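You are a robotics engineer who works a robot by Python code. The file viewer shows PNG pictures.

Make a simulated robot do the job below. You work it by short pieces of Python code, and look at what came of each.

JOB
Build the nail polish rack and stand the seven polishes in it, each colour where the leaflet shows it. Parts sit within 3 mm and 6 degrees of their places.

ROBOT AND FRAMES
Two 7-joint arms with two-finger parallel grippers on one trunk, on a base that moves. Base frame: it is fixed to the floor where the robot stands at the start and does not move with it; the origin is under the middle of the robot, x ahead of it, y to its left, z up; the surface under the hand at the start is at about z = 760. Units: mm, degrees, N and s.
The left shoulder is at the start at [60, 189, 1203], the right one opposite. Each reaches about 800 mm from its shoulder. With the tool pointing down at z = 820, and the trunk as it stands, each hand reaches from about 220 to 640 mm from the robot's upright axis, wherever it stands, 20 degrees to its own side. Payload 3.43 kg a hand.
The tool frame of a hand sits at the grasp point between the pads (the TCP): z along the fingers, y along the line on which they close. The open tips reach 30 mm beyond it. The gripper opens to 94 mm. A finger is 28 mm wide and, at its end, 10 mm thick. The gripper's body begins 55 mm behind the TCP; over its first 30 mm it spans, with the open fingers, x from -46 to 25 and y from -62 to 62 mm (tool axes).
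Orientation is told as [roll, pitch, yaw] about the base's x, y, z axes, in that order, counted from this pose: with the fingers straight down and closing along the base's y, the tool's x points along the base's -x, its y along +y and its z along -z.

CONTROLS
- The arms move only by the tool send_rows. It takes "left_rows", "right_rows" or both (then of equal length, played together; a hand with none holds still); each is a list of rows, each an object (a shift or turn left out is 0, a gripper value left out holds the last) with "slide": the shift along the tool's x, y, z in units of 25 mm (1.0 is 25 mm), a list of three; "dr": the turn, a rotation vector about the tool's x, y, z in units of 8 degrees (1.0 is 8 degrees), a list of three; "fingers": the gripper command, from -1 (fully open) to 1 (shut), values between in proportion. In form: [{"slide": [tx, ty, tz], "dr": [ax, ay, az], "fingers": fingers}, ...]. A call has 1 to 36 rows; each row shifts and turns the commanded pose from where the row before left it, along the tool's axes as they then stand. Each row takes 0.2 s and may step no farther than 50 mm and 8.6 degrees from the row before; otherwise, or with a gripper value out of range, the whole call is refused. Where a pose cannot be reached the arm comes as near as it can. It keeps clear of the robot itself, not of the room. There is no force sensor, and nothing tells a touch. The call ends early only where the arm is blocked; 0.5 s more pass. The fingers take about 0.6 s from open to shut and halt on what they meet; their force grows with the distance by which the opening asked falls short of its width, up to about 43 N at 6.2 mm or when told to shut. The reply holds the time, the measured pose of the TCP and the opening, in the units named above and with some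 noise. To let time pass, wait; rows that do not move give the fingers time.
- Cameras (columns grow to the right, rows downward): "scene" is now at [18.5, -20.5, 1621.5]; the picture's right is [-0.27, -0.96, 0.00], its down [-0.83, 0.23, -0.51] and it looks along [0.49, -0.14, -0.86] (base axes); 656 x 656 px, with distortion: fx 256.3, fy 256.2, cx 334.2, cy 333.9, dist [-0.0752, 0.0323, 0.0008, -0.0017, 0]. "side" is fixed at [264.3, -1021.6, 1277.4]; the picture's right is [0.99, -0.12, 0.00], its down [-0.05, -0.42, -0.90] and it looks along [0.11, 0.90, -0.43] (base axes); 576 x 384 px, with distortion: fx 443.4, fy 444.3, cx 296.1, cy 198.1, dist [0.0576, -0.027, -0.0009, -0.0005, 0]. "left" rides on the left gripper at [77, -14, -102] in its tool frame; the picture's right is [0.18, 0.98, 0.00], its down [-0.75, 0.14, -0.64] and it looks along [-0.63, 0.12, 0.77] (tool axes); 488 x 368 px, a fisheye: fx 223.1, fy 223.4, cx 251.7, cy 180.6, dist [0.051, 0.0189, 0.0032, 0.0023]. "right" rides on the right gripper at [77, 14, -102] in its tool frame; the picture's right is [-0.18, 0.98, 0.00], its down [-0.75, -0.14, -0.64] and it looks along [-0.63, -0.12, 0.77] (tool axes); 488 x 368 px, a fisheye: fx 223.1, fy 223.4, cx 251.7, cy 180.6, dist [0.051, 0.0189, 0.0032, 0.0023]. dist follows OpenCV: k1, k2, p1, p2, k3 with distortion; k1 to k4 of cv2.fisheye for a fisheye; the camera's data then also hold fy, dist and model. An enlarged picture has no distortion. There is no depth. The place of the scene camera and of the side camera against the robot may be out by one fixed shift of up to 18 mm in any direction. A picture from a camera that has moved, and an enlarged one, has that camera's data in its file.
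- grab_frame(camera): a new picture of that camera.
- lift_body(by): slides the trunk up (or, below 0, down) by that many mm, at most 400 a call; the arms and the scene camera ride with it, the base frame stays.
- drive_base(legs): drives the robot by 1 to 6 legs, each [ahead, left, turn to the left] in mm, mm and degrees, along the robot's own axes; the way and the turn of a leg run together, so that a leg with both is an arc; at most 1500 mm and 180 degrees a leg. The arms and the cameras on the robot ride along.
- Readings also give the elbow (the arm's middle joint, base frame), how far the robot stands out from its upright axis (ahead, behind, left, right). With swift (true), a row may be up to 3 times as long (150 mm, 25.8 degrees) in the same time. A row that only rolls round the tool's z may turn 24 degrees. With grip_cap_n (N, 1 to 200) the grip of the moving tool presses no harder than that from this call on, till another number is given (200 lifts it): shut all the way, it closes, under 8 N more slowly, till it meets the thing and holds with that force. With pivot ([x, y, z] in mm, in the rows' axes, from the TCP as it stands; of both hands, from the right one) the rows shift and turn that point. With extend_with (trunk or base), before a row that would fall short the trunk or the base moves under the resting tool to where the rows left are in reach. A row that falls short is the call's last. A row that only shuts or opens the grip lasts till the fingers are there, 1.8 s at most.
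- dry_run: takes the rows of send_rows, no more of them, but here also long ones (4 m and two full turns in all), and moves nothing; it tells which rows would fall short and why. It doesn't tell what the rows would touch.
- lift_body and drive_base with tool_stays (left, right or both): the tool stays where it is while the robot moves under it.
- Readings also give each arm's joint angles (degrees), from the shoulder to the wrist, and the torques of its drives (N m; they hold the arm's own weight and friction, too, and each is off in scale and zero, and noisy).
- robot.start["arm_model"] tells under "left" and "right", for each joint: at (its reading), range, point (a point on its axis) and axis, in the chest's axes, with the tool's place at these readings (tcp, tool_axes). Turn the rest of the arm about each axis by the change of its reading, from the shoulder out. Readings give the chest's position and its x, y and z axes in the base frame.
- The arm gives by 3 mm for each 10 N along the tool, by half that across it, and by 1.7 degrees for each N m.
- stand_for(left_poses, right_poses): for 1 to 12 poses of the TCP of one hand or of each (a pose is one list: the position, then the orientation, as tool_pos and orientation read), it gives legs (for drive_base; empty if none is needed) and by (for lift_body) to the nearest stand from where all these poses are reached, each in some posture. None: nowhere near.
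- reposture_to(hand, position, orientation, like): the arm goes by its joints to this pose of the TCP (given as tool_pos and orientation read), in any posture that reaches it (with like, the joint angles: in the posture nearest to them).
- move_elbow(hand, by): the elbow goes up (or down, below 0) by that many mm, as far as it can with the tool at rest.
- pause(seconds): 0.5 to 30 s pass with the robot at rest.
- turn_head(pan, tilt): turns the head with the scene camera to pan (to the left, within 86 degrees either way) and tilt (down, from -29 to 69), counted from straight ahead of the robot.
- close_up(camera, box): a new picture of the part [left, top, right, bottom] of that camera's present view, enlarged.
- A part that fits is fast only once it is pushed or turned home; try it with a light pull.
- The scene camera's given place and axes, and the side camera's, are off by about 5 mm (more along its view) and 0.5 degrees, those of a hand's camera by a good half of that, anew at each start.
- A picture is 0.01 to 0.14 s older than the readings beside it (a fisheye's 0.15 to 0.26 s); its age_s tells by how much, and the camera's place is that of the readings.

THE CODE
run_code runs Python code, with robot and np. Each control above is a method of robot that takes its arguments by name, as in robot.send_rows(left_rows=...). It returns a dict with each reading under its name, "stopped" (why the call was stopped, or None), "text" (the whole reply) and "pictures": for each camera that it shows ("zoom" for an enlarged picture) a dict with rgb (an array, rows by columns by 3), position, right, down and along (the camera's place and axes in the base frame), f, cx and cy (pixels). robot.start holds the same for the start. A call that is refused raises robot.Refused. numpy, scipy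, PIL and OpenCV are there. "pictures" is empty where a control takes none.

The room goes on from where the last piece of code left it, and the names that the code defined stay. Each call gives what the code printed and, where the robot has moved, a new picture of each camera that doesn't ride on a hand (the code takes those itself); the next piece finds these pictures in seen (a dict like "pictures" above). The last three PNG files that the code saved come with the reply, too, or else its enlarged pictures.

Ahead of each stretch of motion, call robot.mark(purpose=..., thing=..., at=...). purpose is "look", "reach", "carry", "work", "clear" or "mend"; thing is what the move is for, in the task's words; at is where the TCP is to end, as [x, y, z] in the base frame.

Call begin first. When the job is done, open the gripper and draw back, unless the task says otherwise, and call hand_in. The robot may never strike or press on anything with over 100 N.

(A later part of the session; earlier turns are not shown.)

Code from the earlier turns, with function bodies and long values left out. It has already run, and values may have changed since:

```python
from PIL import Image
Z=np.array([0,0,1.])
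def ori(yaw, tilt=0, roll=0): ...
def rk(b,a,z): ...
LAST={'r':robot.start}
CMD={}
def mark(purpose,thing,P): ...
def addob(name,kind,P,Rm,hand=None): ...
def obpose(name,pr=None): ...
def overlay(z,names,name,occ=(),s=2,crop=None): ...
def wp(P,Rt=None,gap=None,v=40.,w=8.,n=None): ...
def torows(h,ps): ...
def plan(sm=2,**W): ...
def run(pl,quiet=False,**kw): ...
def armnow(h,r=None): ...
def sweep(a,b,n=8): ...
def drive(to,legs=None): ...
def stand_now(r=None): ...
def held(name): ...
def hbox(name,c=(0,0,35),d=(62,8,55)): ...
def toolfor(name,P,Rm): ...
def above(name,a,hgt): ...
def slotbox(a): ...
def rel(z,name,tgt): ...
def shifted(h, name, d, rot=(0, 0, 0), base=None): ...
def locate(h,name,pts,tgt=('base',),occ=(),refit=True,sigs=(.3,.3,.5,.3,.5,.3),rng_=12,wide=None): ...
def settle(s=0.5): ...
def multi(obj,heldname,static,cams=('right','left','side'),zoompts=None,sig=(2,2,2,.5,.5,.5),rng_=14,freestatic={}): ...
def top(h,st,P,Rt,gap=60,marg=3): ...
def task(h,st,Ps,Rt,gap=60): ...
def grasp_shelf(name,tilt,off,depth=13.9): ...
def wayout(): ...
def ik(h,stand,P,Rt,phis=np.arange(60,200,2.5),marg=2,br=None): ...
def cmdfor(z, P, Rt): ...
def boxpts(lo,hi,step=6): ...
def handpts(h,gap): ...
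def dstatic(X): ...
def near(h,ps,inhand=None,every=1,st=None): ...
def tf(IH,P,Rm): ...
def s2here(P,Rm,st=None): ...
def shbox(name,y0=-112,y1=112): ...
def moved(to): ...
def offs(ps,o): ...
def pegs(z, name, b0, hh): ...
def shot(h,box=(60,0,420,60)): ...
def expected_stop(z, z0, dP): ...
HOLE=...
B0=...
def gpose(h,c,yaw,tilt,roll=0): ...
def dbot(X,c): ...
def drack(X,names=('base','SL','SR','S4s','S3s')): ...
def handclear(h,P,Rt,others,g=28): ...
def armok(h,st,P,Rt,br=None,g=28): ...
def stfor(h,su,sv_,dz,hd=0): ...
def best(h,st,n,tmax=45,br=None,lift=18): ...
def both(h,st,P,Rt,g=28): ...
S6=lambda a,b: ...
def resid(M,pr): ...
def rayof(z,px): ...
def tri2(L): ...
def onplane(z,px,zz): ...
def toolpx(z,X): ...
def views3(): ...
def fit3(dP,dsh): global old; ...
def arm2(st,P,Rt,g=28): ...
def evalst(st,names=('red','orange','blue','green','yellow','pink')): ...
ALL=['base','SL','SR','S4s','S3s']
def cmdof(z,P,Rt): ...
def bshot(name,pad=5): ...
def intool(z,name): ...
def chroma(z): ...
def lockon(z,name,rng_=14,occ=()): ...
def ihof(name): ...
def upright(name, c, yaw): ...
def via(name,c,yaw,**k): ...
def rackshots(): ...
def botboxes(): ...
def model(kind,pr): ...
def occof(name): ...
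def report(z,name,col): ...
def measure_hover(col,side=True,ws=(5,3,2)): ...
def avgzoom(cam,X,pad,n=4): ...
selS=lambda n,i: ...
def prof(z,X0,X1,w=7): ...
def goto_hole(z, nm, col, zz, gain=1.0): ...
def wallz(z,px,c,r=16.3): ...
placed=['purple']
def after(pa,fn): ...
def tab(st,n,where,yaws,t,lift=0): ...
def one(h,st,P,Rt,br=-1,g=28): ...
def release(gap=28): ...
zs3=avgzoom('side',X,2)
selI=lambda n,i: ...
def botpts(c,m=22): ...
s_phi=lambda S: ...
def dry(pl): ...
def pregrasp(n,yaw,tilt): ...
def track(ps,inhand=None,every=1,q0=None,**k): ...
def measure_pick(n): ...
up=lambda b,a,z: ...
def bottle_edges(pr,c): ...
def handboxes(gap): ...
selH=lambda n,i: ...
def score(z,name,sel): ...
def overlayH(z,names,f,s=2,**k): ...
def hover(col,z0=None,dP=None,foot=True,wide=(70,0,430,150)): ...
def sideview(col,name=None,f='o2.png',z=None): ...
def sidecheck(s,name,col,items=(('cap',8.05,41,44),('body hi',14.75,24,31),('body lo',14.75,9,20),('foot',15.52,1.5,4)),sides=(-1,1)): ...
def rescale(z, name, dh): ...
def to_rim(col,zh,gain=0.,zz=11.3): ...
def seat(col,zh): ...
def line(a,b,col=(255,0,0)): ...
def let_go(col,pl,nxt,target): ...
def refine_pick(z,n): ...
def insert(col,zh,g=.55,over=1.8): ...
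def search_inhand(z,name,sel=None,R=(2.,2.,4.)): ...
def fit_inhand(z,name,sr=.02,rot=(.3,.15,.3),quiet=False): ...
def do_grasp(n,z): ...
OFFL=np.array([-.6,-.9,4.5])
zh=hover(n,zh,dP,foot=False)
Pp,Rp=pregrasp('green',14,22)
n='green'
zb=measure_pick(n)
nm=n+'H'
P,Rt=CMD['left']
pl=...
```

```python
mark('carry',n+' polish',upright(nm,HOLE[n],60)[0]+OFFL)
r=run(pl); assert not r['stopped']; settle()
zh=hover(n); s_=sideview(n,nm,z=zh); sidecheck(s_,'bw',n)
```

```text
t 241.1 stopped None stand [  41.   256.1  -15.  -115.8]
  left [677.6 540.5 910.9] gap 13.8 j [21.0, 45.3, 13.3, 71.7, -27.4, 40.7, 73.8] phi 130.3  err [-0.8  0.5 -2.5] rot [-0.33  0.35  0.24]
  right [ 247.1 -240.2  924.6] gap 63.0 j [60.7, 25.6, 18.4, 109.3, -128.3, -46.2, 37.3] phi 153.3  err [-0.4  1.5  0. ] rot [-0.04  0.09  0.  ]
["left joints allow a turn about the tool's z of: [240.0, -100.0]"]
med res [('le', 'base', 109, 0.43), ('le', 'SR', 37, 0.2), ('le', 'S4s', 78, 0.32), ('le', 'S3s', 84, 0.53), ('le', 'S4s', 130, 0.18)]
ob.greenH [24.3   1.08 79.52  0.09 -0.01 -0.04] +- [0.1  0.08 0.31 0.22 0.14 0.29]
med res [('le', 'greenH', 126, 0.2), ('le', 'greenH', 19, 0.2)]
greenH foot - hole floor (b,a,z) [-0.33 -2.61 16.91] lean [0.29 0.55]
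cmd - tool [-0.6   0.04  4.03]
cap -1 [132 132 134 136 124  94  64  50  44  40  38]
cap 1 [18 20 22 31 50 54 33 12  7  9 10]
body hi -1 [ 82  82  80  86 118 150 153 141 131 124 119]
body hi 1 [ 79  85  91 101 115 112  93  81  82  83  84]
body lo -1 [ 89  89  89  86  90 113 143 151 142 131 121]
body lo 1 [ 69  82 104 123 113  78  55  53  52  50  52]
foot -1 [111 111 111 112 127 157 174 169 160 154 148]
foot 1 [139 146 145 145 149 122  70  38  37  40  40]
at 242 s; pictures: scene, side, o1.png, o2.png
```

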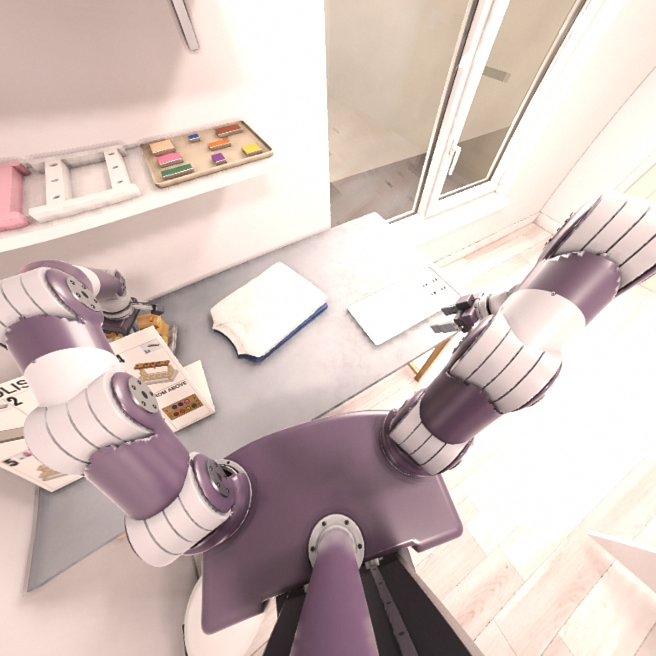

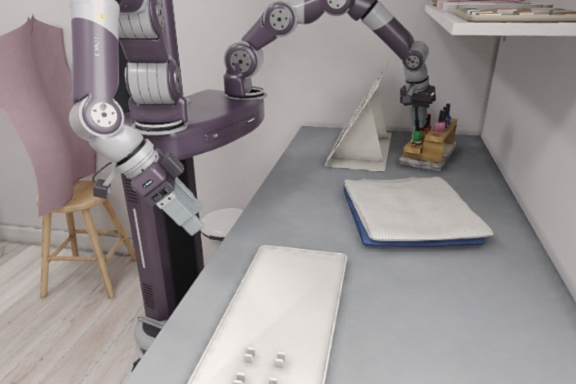

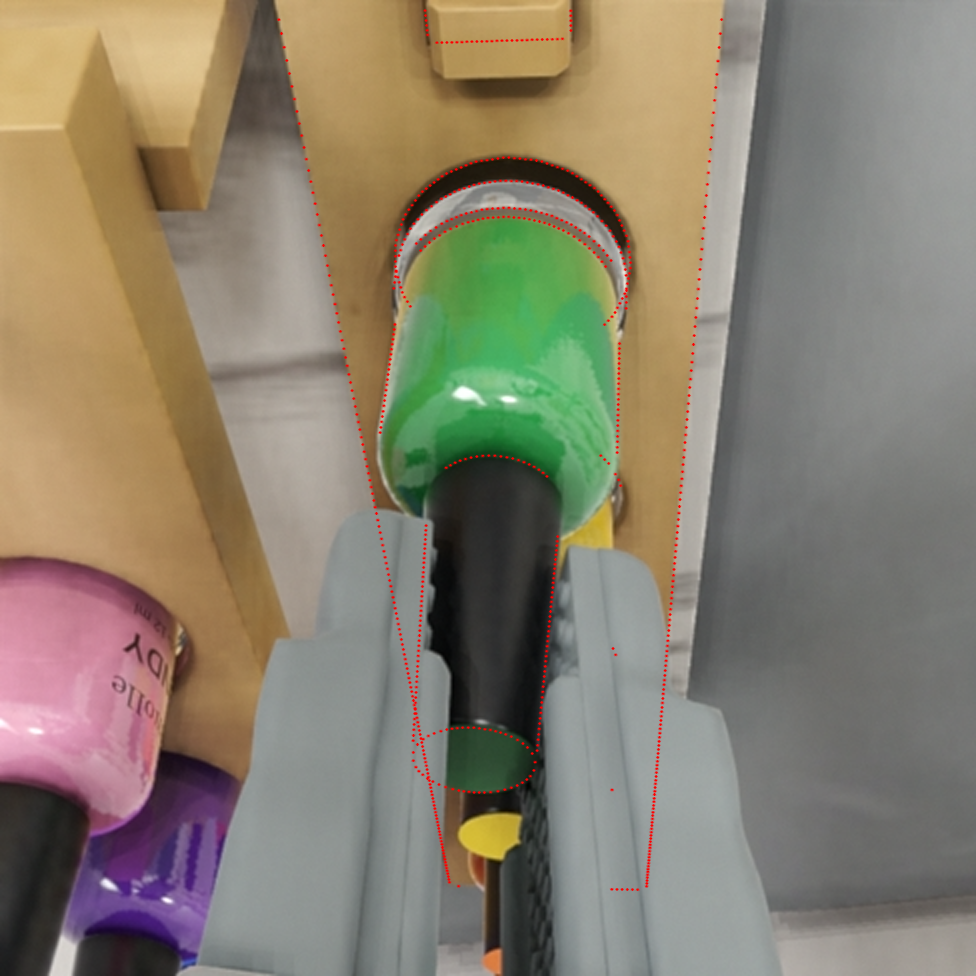

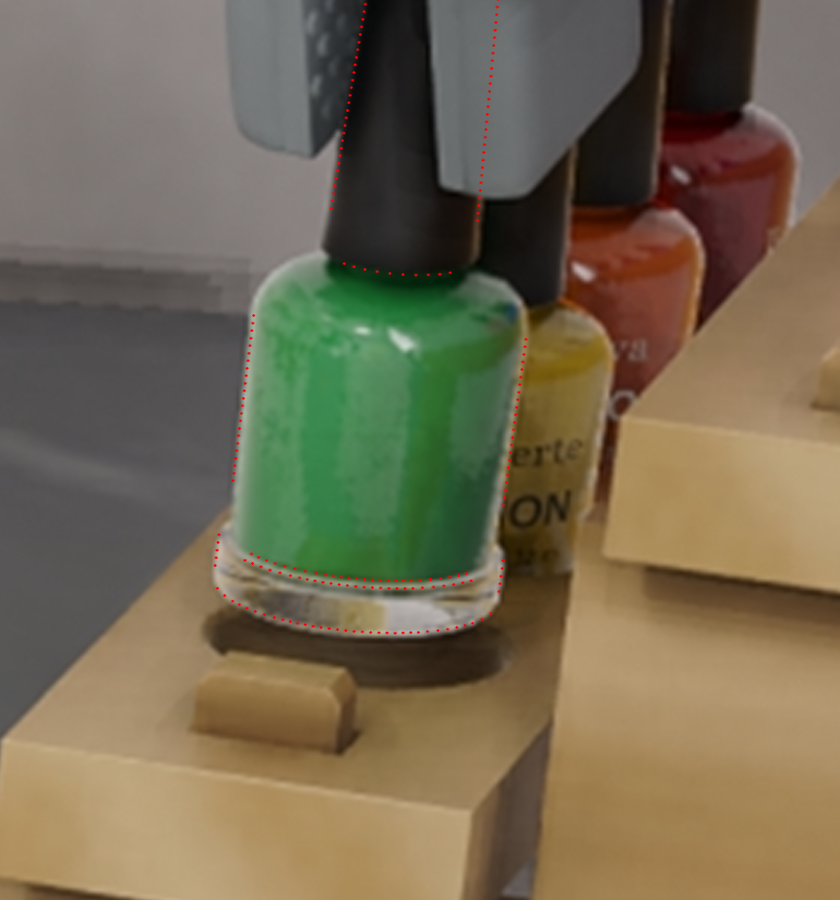

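```python
dP=to_rim(n,zh); zh=hover(n,zh,dP); s_=sideview(n,nm,z=zh); sidecheck(s_,'bw',n)
```

```text
["left joints allow a turn about the tool's z of: [240.0, -100.0]"]
t 242.9 stopped None stand [  41.   256.1  -15.  -115.8]
  left [678.  542.9 904.7] gap 13.8 j [21.3, 45.9, 13.5, 71.4, -27.6, 40.1, 73.8] phi 130.8  err [-1.4  0.4 -3. ] rot [-0.33  0.35  0.14]
  right [ 247.1 -240.2  924.6] gap 63.0 j [60.7, 25.6, 18.4, 109.3, -128.3, -46.2, 37.3] phi 153.3  err [-0.4  1.5  0. ] rot [-0.04  0.09  0.  ]
med res [('le', 'base', 115, 0.27), ('le', 'SR', 41, 0.4), ('le', 'S4s', 80, 0.36), ('le', 'S3s', 88, 0.41), ('le', 'S4s', 115, 0.15)]
ob.greenH [24.24  1.04 79.5   0.02 -0.01 -0.01] +- [0.1  0.08 0.31 0.22 0.14 0.29]
med res [('le', 'greenH', 127, 0.23), ('le', 'greenH', 21, 0.27)]
greenH foot - hole floor (b,a,z) [-0.9  -0.23 11.19] lean [-0.12  0.28]
cmd - tool [1.   0.23 4.16]
cap -1 [129 130 130 131 133 124  95  66  51  44  41]
cap 1 [16 17 19 22 28 46 64 48 16  6  8]
body hi -1 [ 86  86  86  84  89 122 156 156 141 128 121]
body hi 1 [ 79  83  85  92 106 119 108  79  67  71  73]
body lo -1 [ 96  97  98  98  98 106 130 148 146 137 126]
body lo 1 [ 62  74  93 114 121  91  50  38  38  37  38]
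foot -1 [115 114 114 111 117 146 172 171 158 151 147]
foot 1 [140 143 141 139 145 132  87  54  51  53  54]
at 243 s; pictures: scene, side, o1.png, o2.png
```

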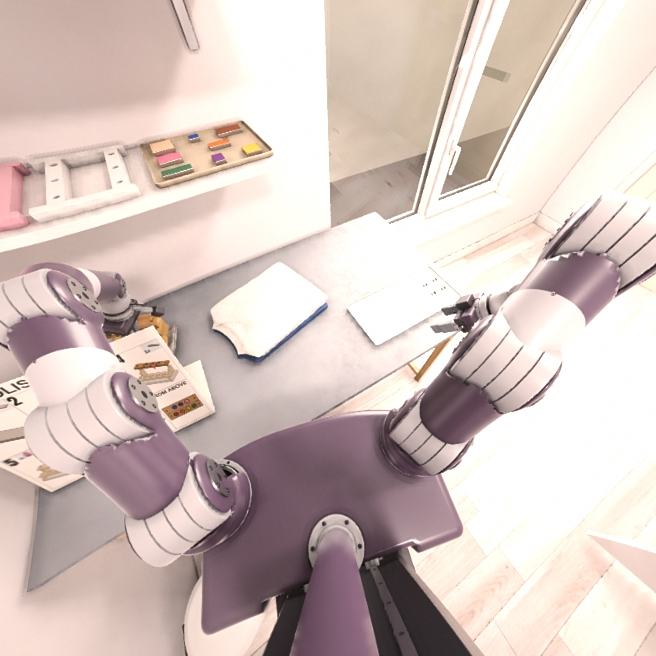

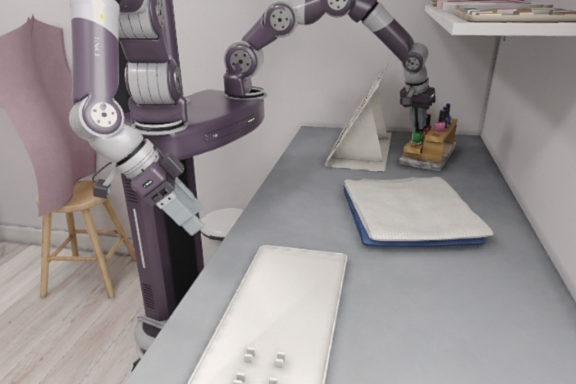

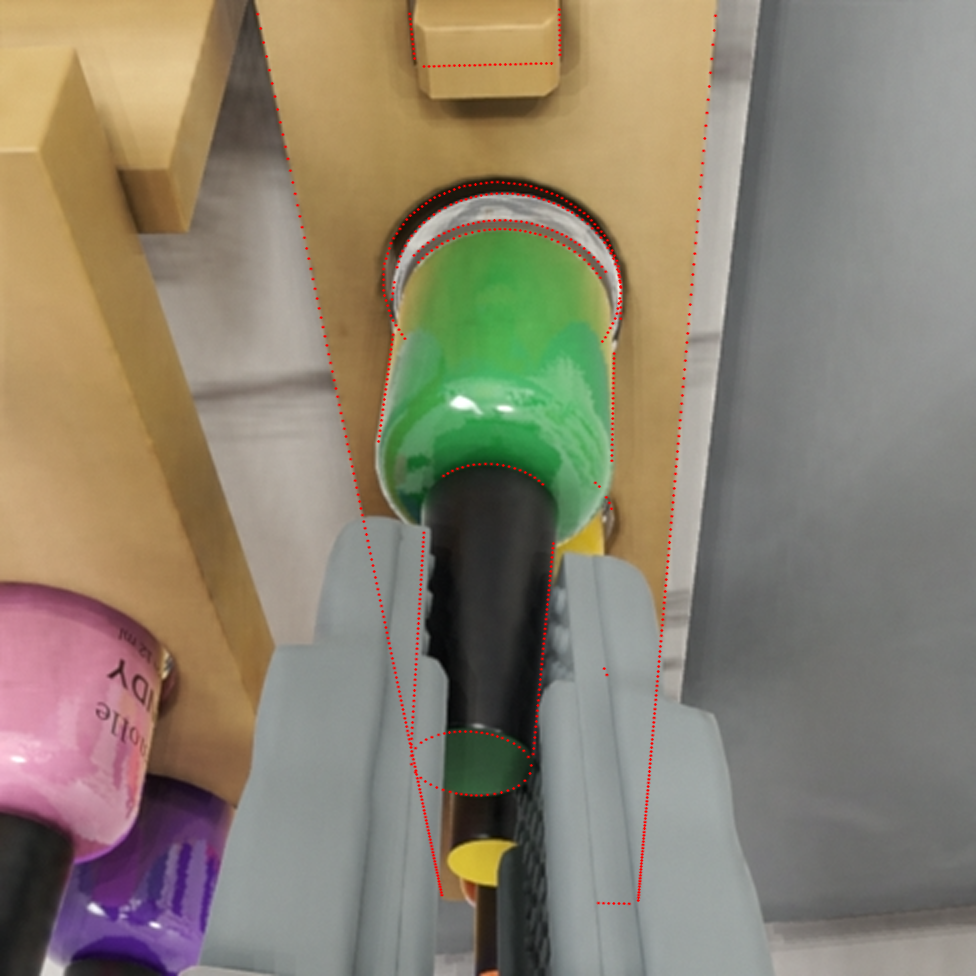

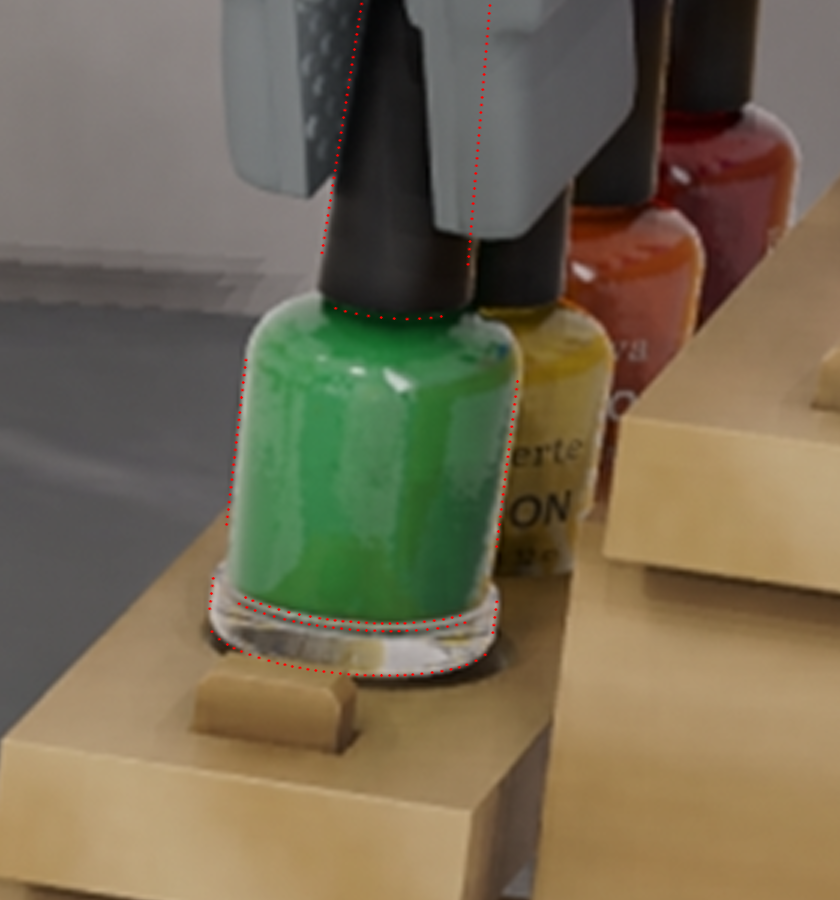

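```python
dP=insert(n,zh,g=.95); zh=hover(n,zh,dP,foot=False); s_=sideview(n,nm,z=zh)
```

```text
["left joints allow a turn about the tool's z of: [240.0, -100.0]"]
t 244.8 stopped None stand [  40.1  256.5  -15.  -116.1]
  left [678.5 542.7 894.5] gap 13.8 j [21.2, 47.0, 14.2, 70.9, -28.9, 38.8, 75.2] phi 132.1  err [-1.8  0.3 -0.3] rot [-0.21  0.17  0.2 ]
  right [ 246.8 -240.4  924.4] gap 63.0 j [60.7, 25.6, 18.4, 109.3, -128.3, -46.2, 37.4] phi 153.3  err [-0.7  1.4 -0.2] rot [-0.04  0.09  0.  ]
med res [('le', 'base', 116, 0.42), ('le', 'SR', 41, 0.23), ('le', 'S4s', 79, 0.47), ('le', 'S3s', 77, 0.41), ('le', 'S4s', 132, 0.15)]
ob.greenH [24.23  0.98 79.48  0.09 -0.1  -0.04] +- [0.27 0.15 0.37 0.33 0.36 0.39]
med res [('le', 'greenH', 49, 0.41)]
greenH foot - hole floor (b,a,z) [-0.15  0.16 -0.04] lean [-0.09 -0.01]
cmd - tool [1.06 0.38 2.48]
at 245 s; pictures: scene, side, o1.png, o2.png
```

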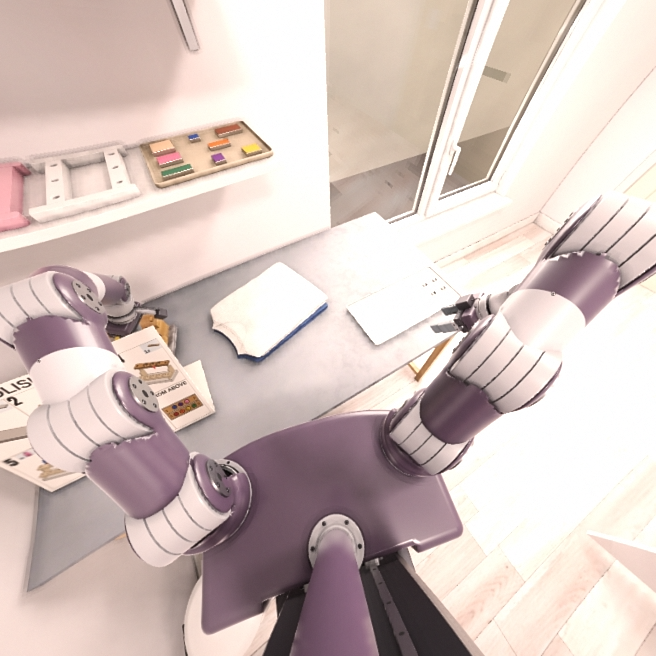

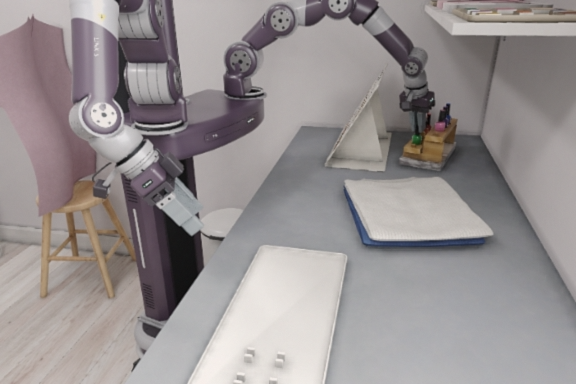

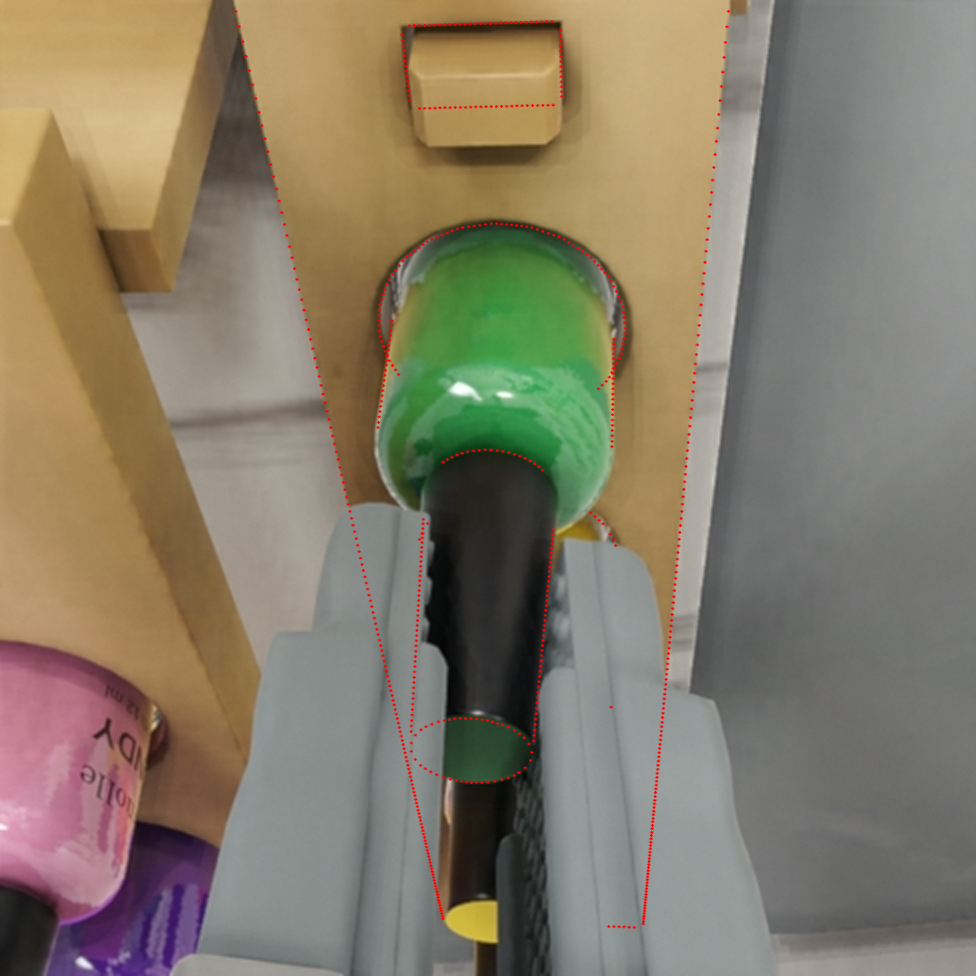

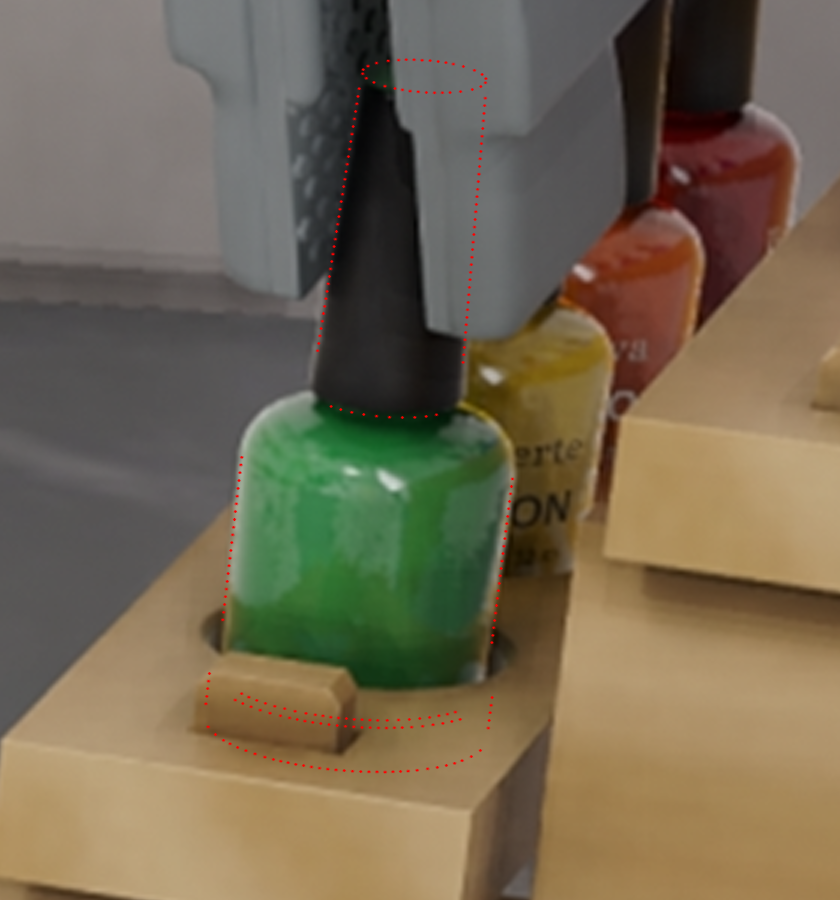

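```python
seat('green',zh); P,Rt=CMD['left']
pl=after(release(25),lambda:plan(left=[wp(P-Rt[:,2]*24+Z*9,n=2.5),wp((669,502,934),ori(61,22),gap=30,n=1.5),wp((665,440,934),ori(58,22),gap=34),wp((656,362,934),ori(52,22),gap=44),wp((560,250,945),ori(40,22),gap=85)]))
track(pl['left']); dry(pl)
```

```text
0 [680 542 895] hand green 0 lf 46 | phi 133/110-133 j[ 21 -30  38  76] dq 10 sh 64 lf 52 wl 179 sf 200
1 [680 542 898] hand green 0 lf 45 | phi 133/109-133 j[ 21 -30  38  76] dq 3 sh 63 lf 52 wl 179 sf 201
2 [679 539 906] hand green 1 lf 43 | phi 132/109-132 j[ 21 -29  39  76] dq 3 sh 58 lf 50 wl 181 sf 199
3 [677 536 918] hand green 1 lf 41 | phi 131/107-131 j[ 20 -29  40  75] dq 1 sh 48 lf 47 wl 182 sf 199
4 [674 526 927] hand green 10 lf 37 | phi 131/107-131 j[ 19 -29  40  77] dq 5 sh 41 lf 44 wl 185 sf 200
5 [671 505 932] hand green 21 lf 34 | phi 131/106-131 j[ 17 -29  41  80] dq 4 sh 38 lf 40 wl 189 sf 199
6 [667 475 934] hand S3s 39 lf 31 | phi 132/106-132 j[ 13 -30  41  83] dq 6 sh 39 lf 38 wl 193 sf 201
7 [664 438 934] hand S3s 57 lf 29 | phi 132/106-132 j[  9 -30  42  85] dq 7 sh 42 lf 35 wl 197 sf 201
8 [660 401 934] hand S3s 81 lf 42 | phi 132/107-133 j[  5 -30  43  87] dq 4 sh 46 lf 42 wl 202 sf 201
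9 [651 366 935] hand S3s 110 lf 54 | phi 133/107-133 j[  1 -31  42  89] dq 4 sh 53 lf 56 wl 212 sf 202
10 [633 335 937] hand S3s 142 lf 61 | phi 135/107-135 j[ -4 -32  41  91] dq 4 sh 68 lf 60 wl 232 sf 201
11 [609 307 939] hand S3s 177 lf 74 | phi 137/107-137 j[ -8 -33  40  94] dq 4 sh 89 lf 72 wl 258 sf 196
12 [584 278 942] hand S3s 211 lf 94 | phi 139/110-139 j[-12 -34  39  97] dq 6 sh 112 lf 94 wl 284 sf 194
13 [567 258 944] hand S4s 233 lf 111 | phi 140/112-140 j[-16 -35  38  99] dq 3 sh 129 lf 112 wl 300 sf 193
14 [560 250 945] hand S4s 241 lf 117 | phi 140/112-140 j[-17 -35  38 100] dq 3 sh 135 lf 118 wl 306 sf 191
15 rows: every row is in reach
at 245 s; pictures: scene, side
```

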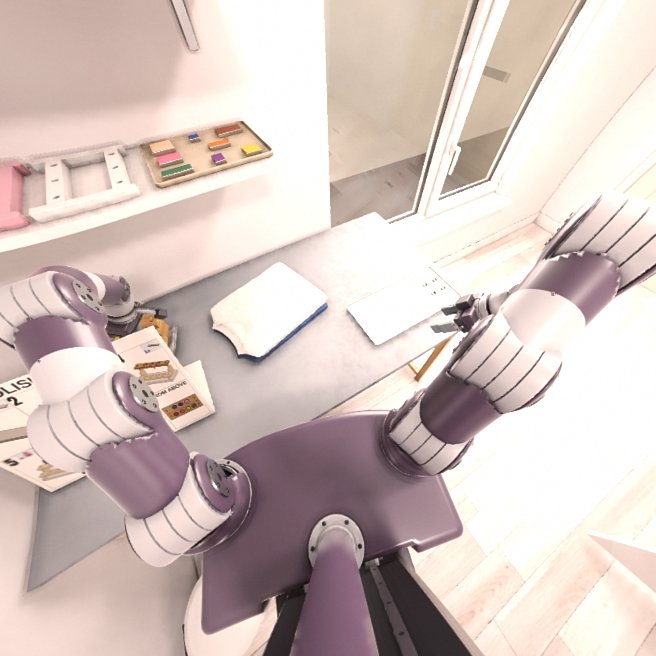

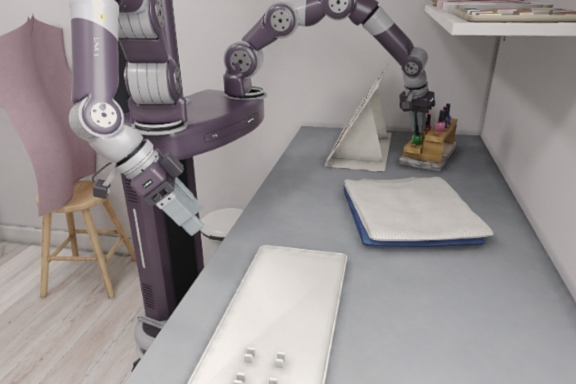

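```python
pl=after(release(25),lambda:plan(left=[wp(P-Rt[:,2]*24+Z*9,n=2.5),wp((669,502,934),ori(61,22),gap=30,n=1.5),wp((665,440,934),ori(58,22),gap=34),wp((656,362,934),ori(52,22),gap=44),wp((525,210,945),ori(36,22),gap=90)]))
t_=robot.dry_run(left_rows=torows('left',pl['left']))['text']; assert t_=='every row is in reach',t_
mark('clear','green polish',pl['left'][-1][0]); run({'left':pl['left'][:1]},quiet=True)
g=LAST['r']['left_finger_gap']; assert g>22,g
run({'left':pl['left'][1:]}); settle()
s_=sideview('green','green')
X=np.array([rk(b,a,z) for b in(-60,60) for a in(-140,140) for z in(-25,160)])
sF=avgzoom('side',X,3); Image.fromarray(sF['rgb']).resize((1000,int(1000*sF['rgb'].shape[0]/sF['rgb'].shape[1])),Image.BICUBIC).save('f1.png')
z_=robot.close_up(camera='scene',box=[0,270,230,500])['pictures']['zoom']; Image.fromarray(z_['rgb']).resize((1100,1100),Image.BICUBIC).save('f2.png')
```

```text
["left joints allow a turn about the tool's z of: [240.0, -100.0]"]
t 249.6 stopped None stand [  40.   255.4  -15.  -115.1]
  left [525.8 210.7 945.8] gap 89.8 j [-24.2, 24.6, 20.7, 94.5, -34.5, 39.4, 102.1] phi 139.8  err [0.8 0.7 0.8] rot [-0.21 -0.03  0.  ]
  right [ 247.8 -241.1  923.8] gap 63.0 j [60.7, 24.3, 21.4, 107.5, -128.4, -46.2, 37.5] phi 153.2  err [ 0.3  0.7 -0.8] rot [-0.04  0.09  0.  ]
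["left joints allow a turn about the tool's z of: [270.0, -70.0]"]
at 250 s; pictures: scene, side, o2.png, f1.png, f2.png
```

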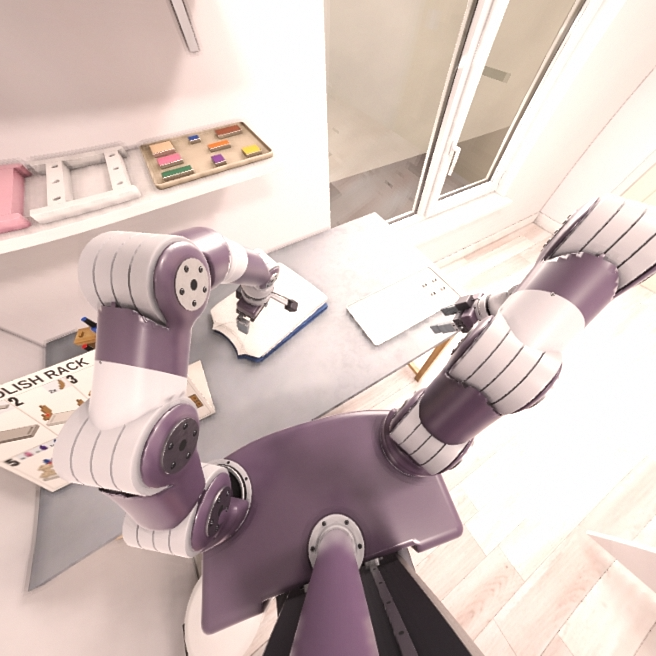

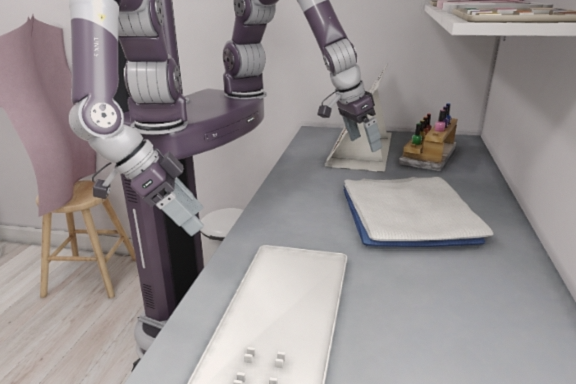

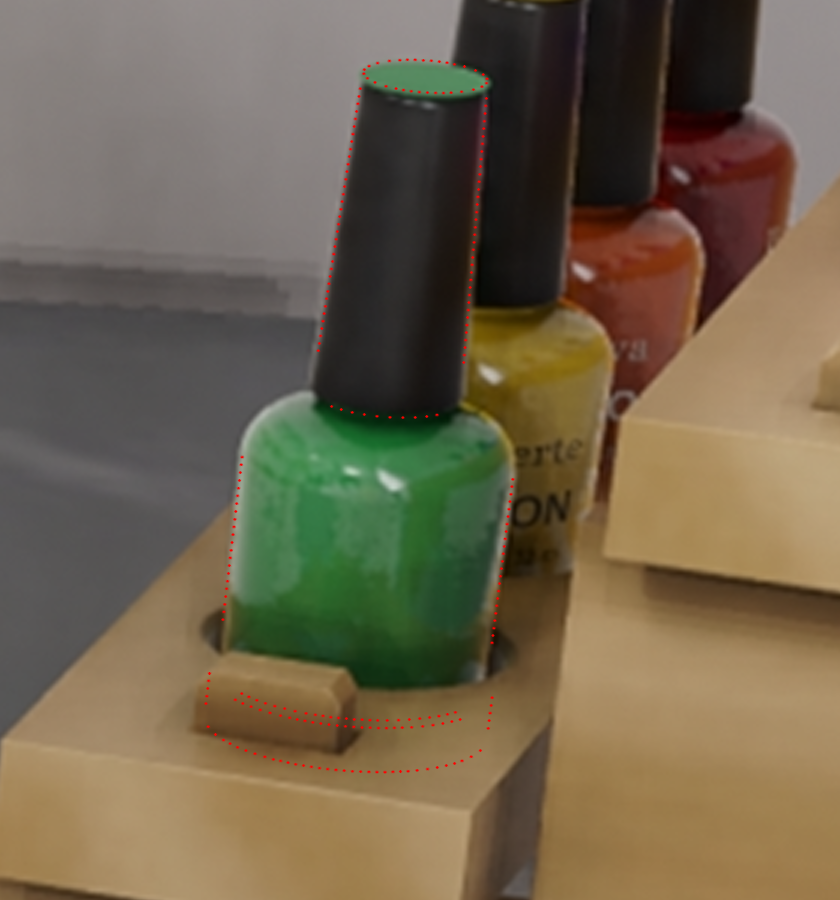

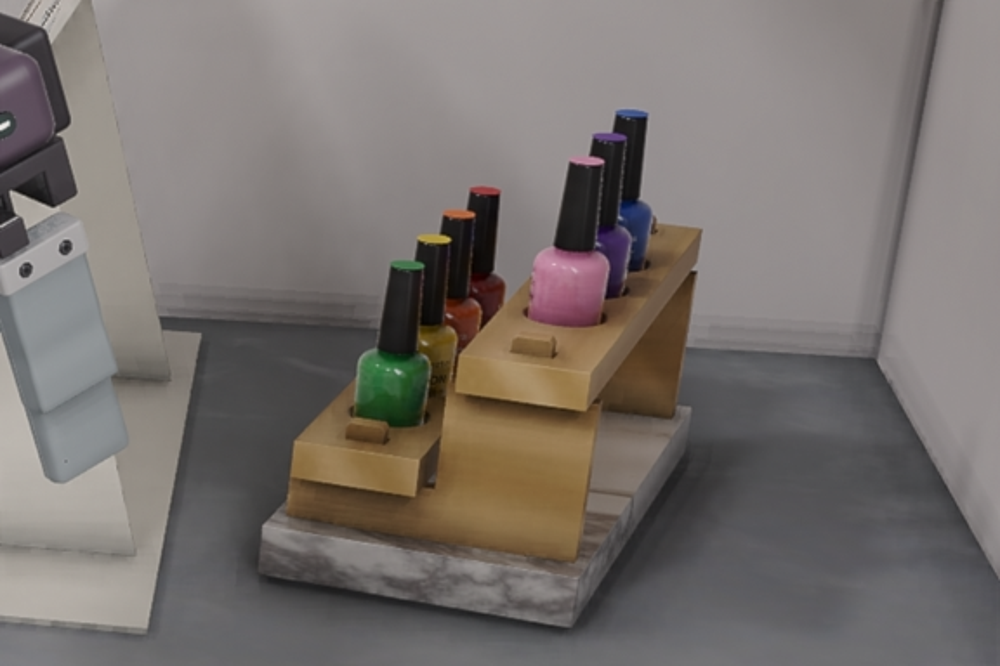

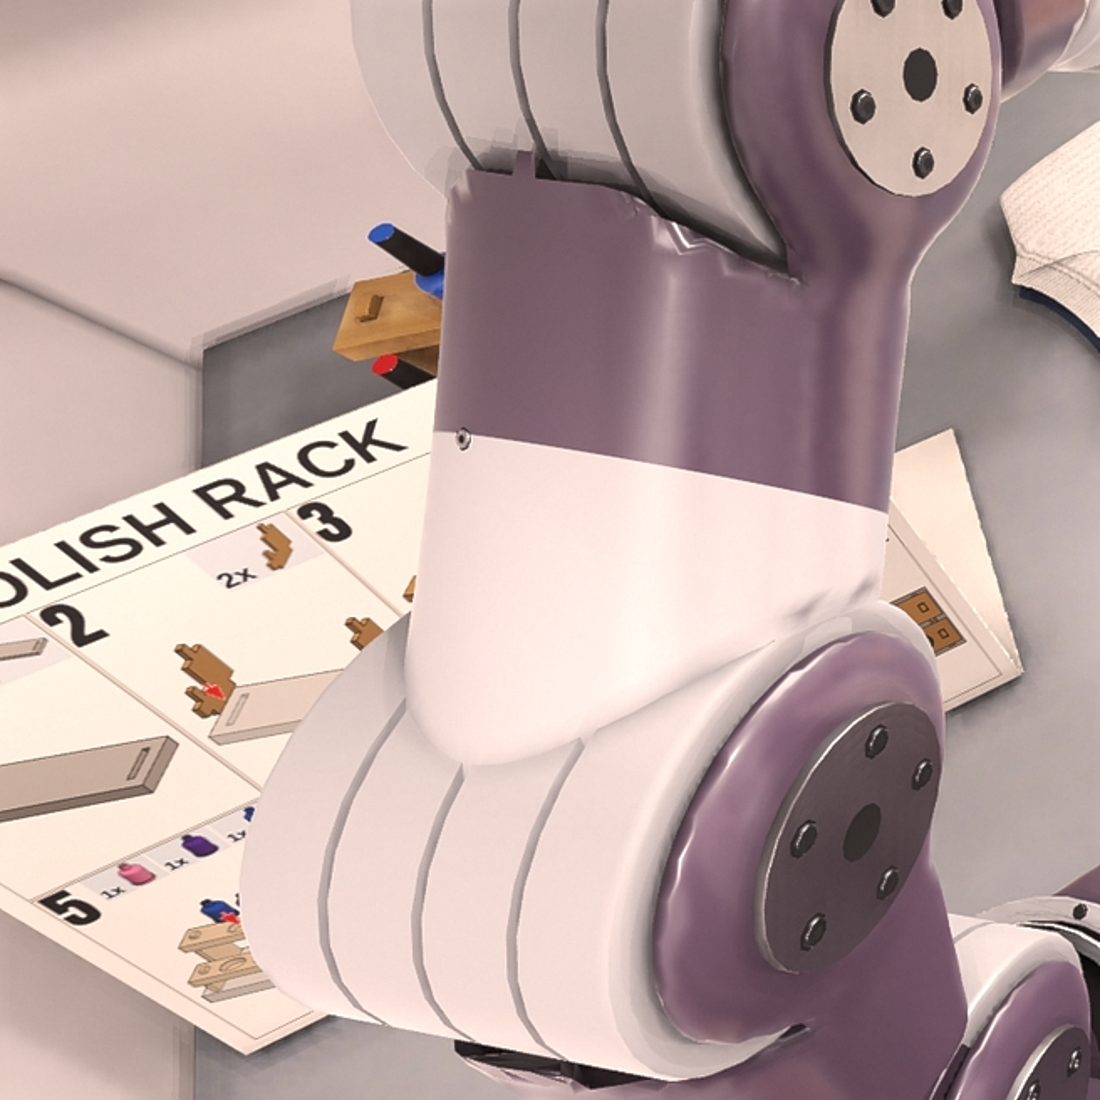

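```python
sF['tools']={}; chroma(sF); expected_stop(sF,zs3,np.zeros(3))
for c in placed:
    print(c,'vs hole',np.round(obpose(c)[0]-HOLE[c],2)); addob('t_'+c,'bot',HOLE[c],np.eye(3))
overlay(sF,ALL+['t_'+c for c in placed],'f1.png',s=2.5,crop=None)
im=Image.open('f1.png'); w,h=im.size; im.crop((int(w*.22),int(h*.12),int(w*.75),int(h*.98))).save('f1.png'); print(w,h)
a=robot.start['pictures']['side']['rgb']; b=robot.grab_frame(camera='side')['pictures']['side']['rgb']
Image.fromarray(np.vstack([a,b])).resize((576*2,384*4),Image.BICUBIC).save('f2.png')
z_=robot.grab_frame(camera='left')['pictures']['left']; Image.fromarray(z_['rgb']).resize((976,736),Image.BICUBIC).save('f3.png')
```

```text
purple vs hole [-0.13  0.56 -0.53]
blue vs hole [ 0.24  0.83 -0.03]
pink vs hole [-0.16  0.35  0.04]
red vs hole [ 0.77  0.08 -0.26]
orange vs hole [-0.18  0.14  0.14]
yellow vs hole [-0.11 -0.12  0.13]
green vs hole [-0.1   0.19 -0.04]
1440 960
at 250 s; pictures: f1.png, f2.png, f3.png
```

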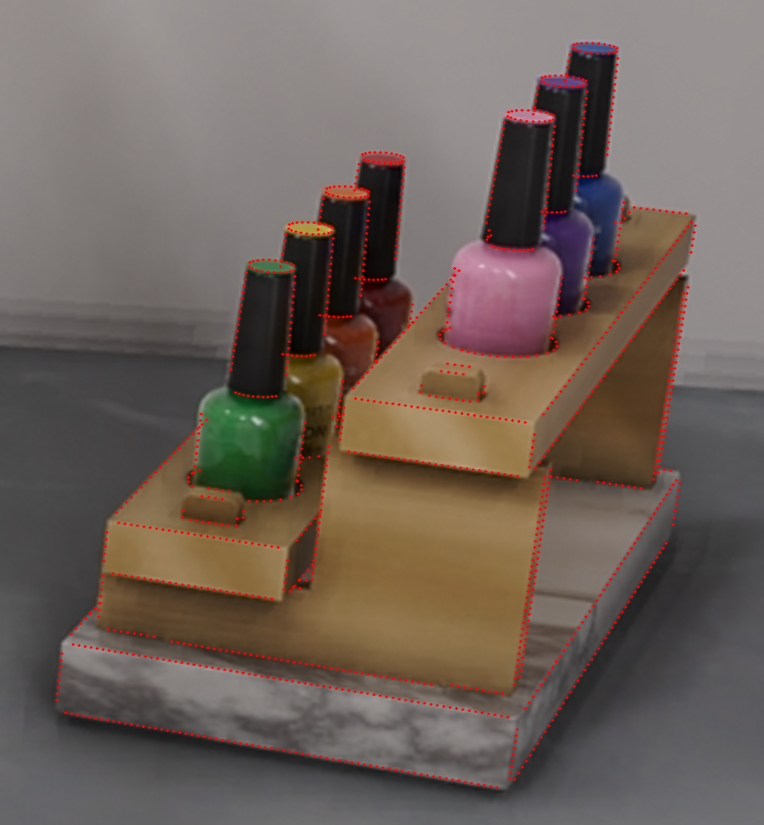

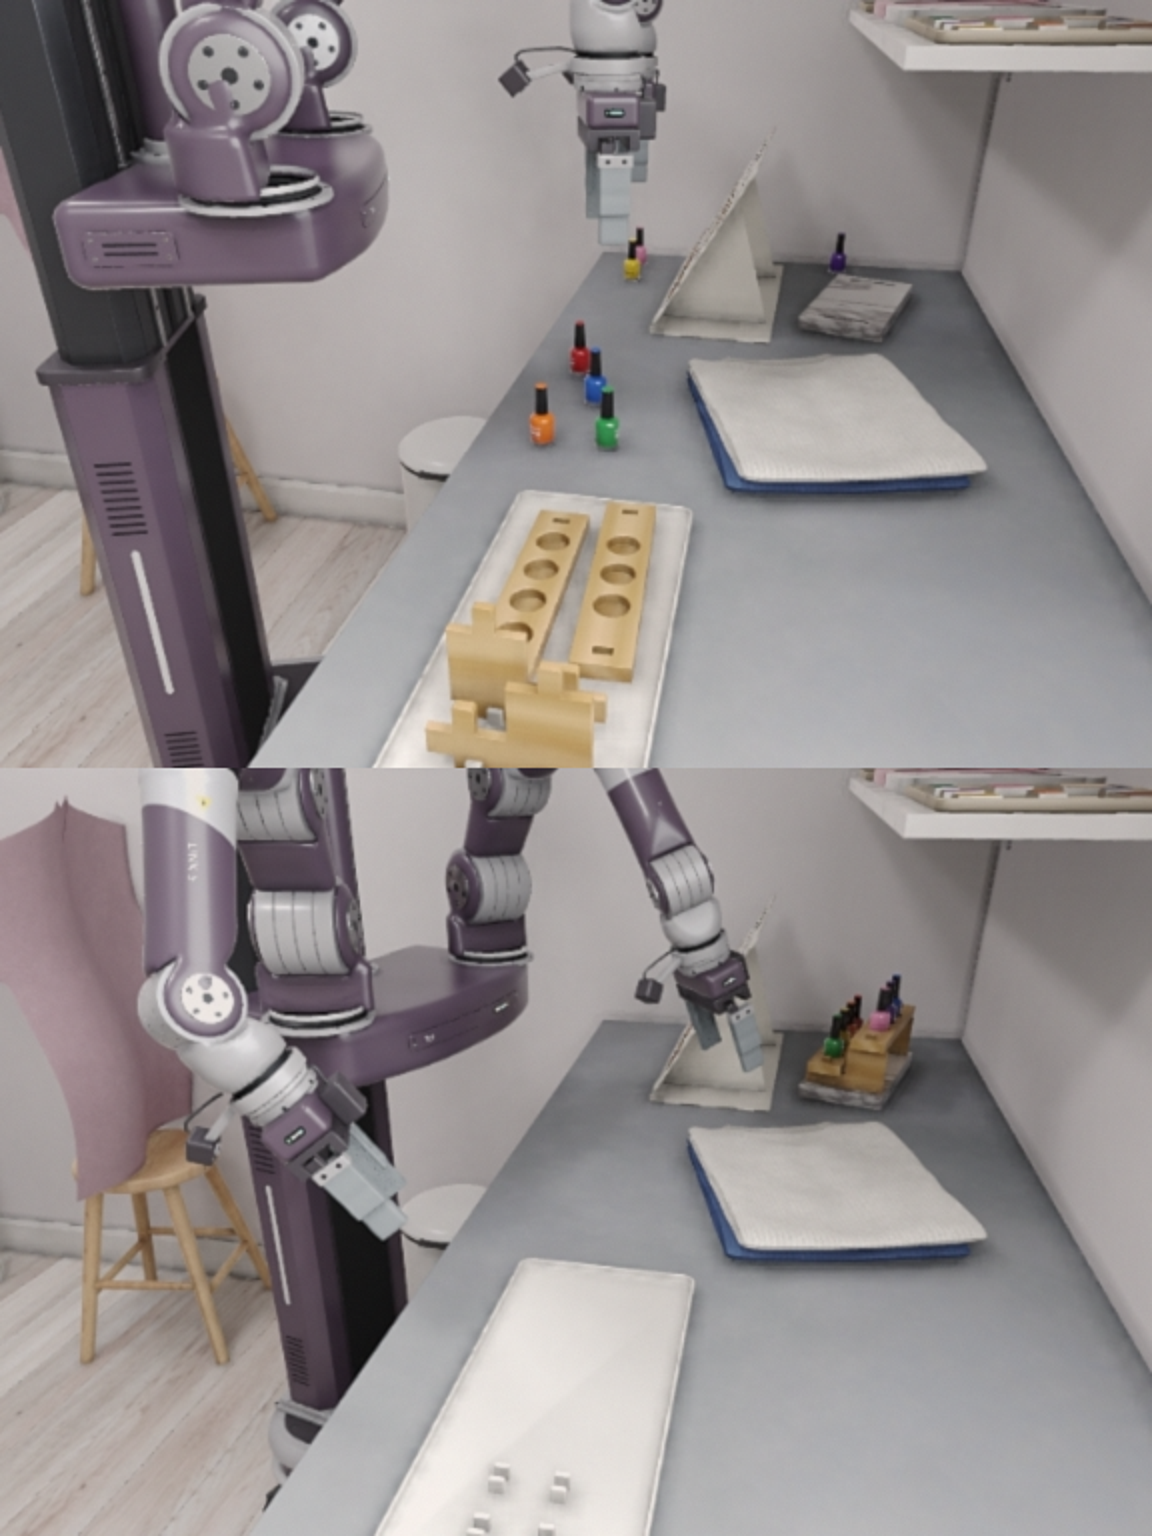

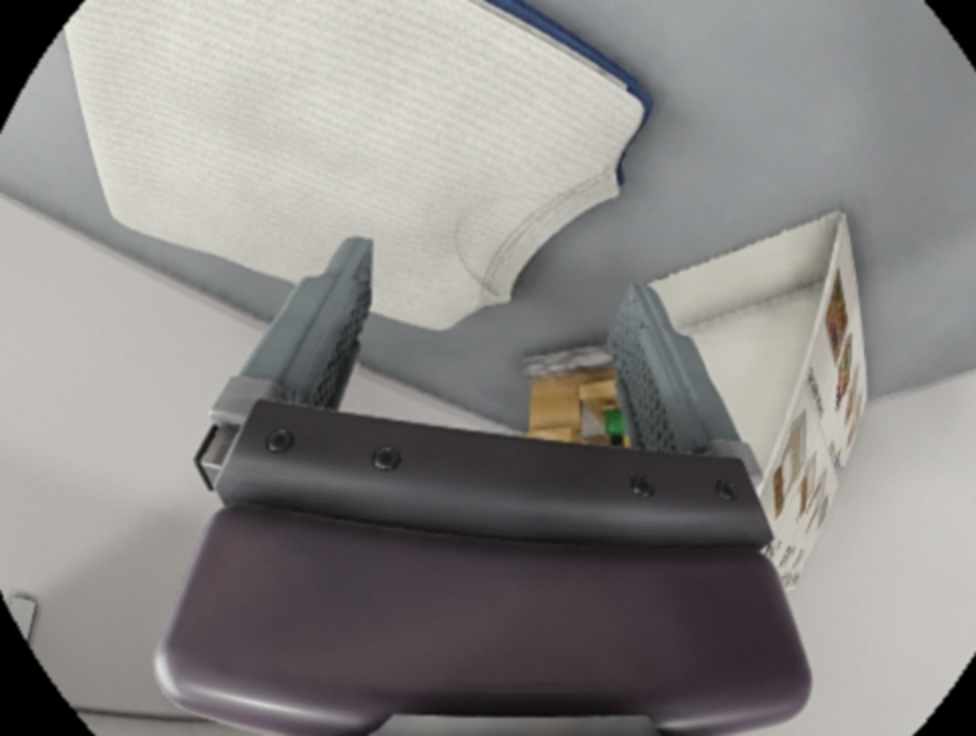

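Request:
hand_in()

```text
Handed in.
```

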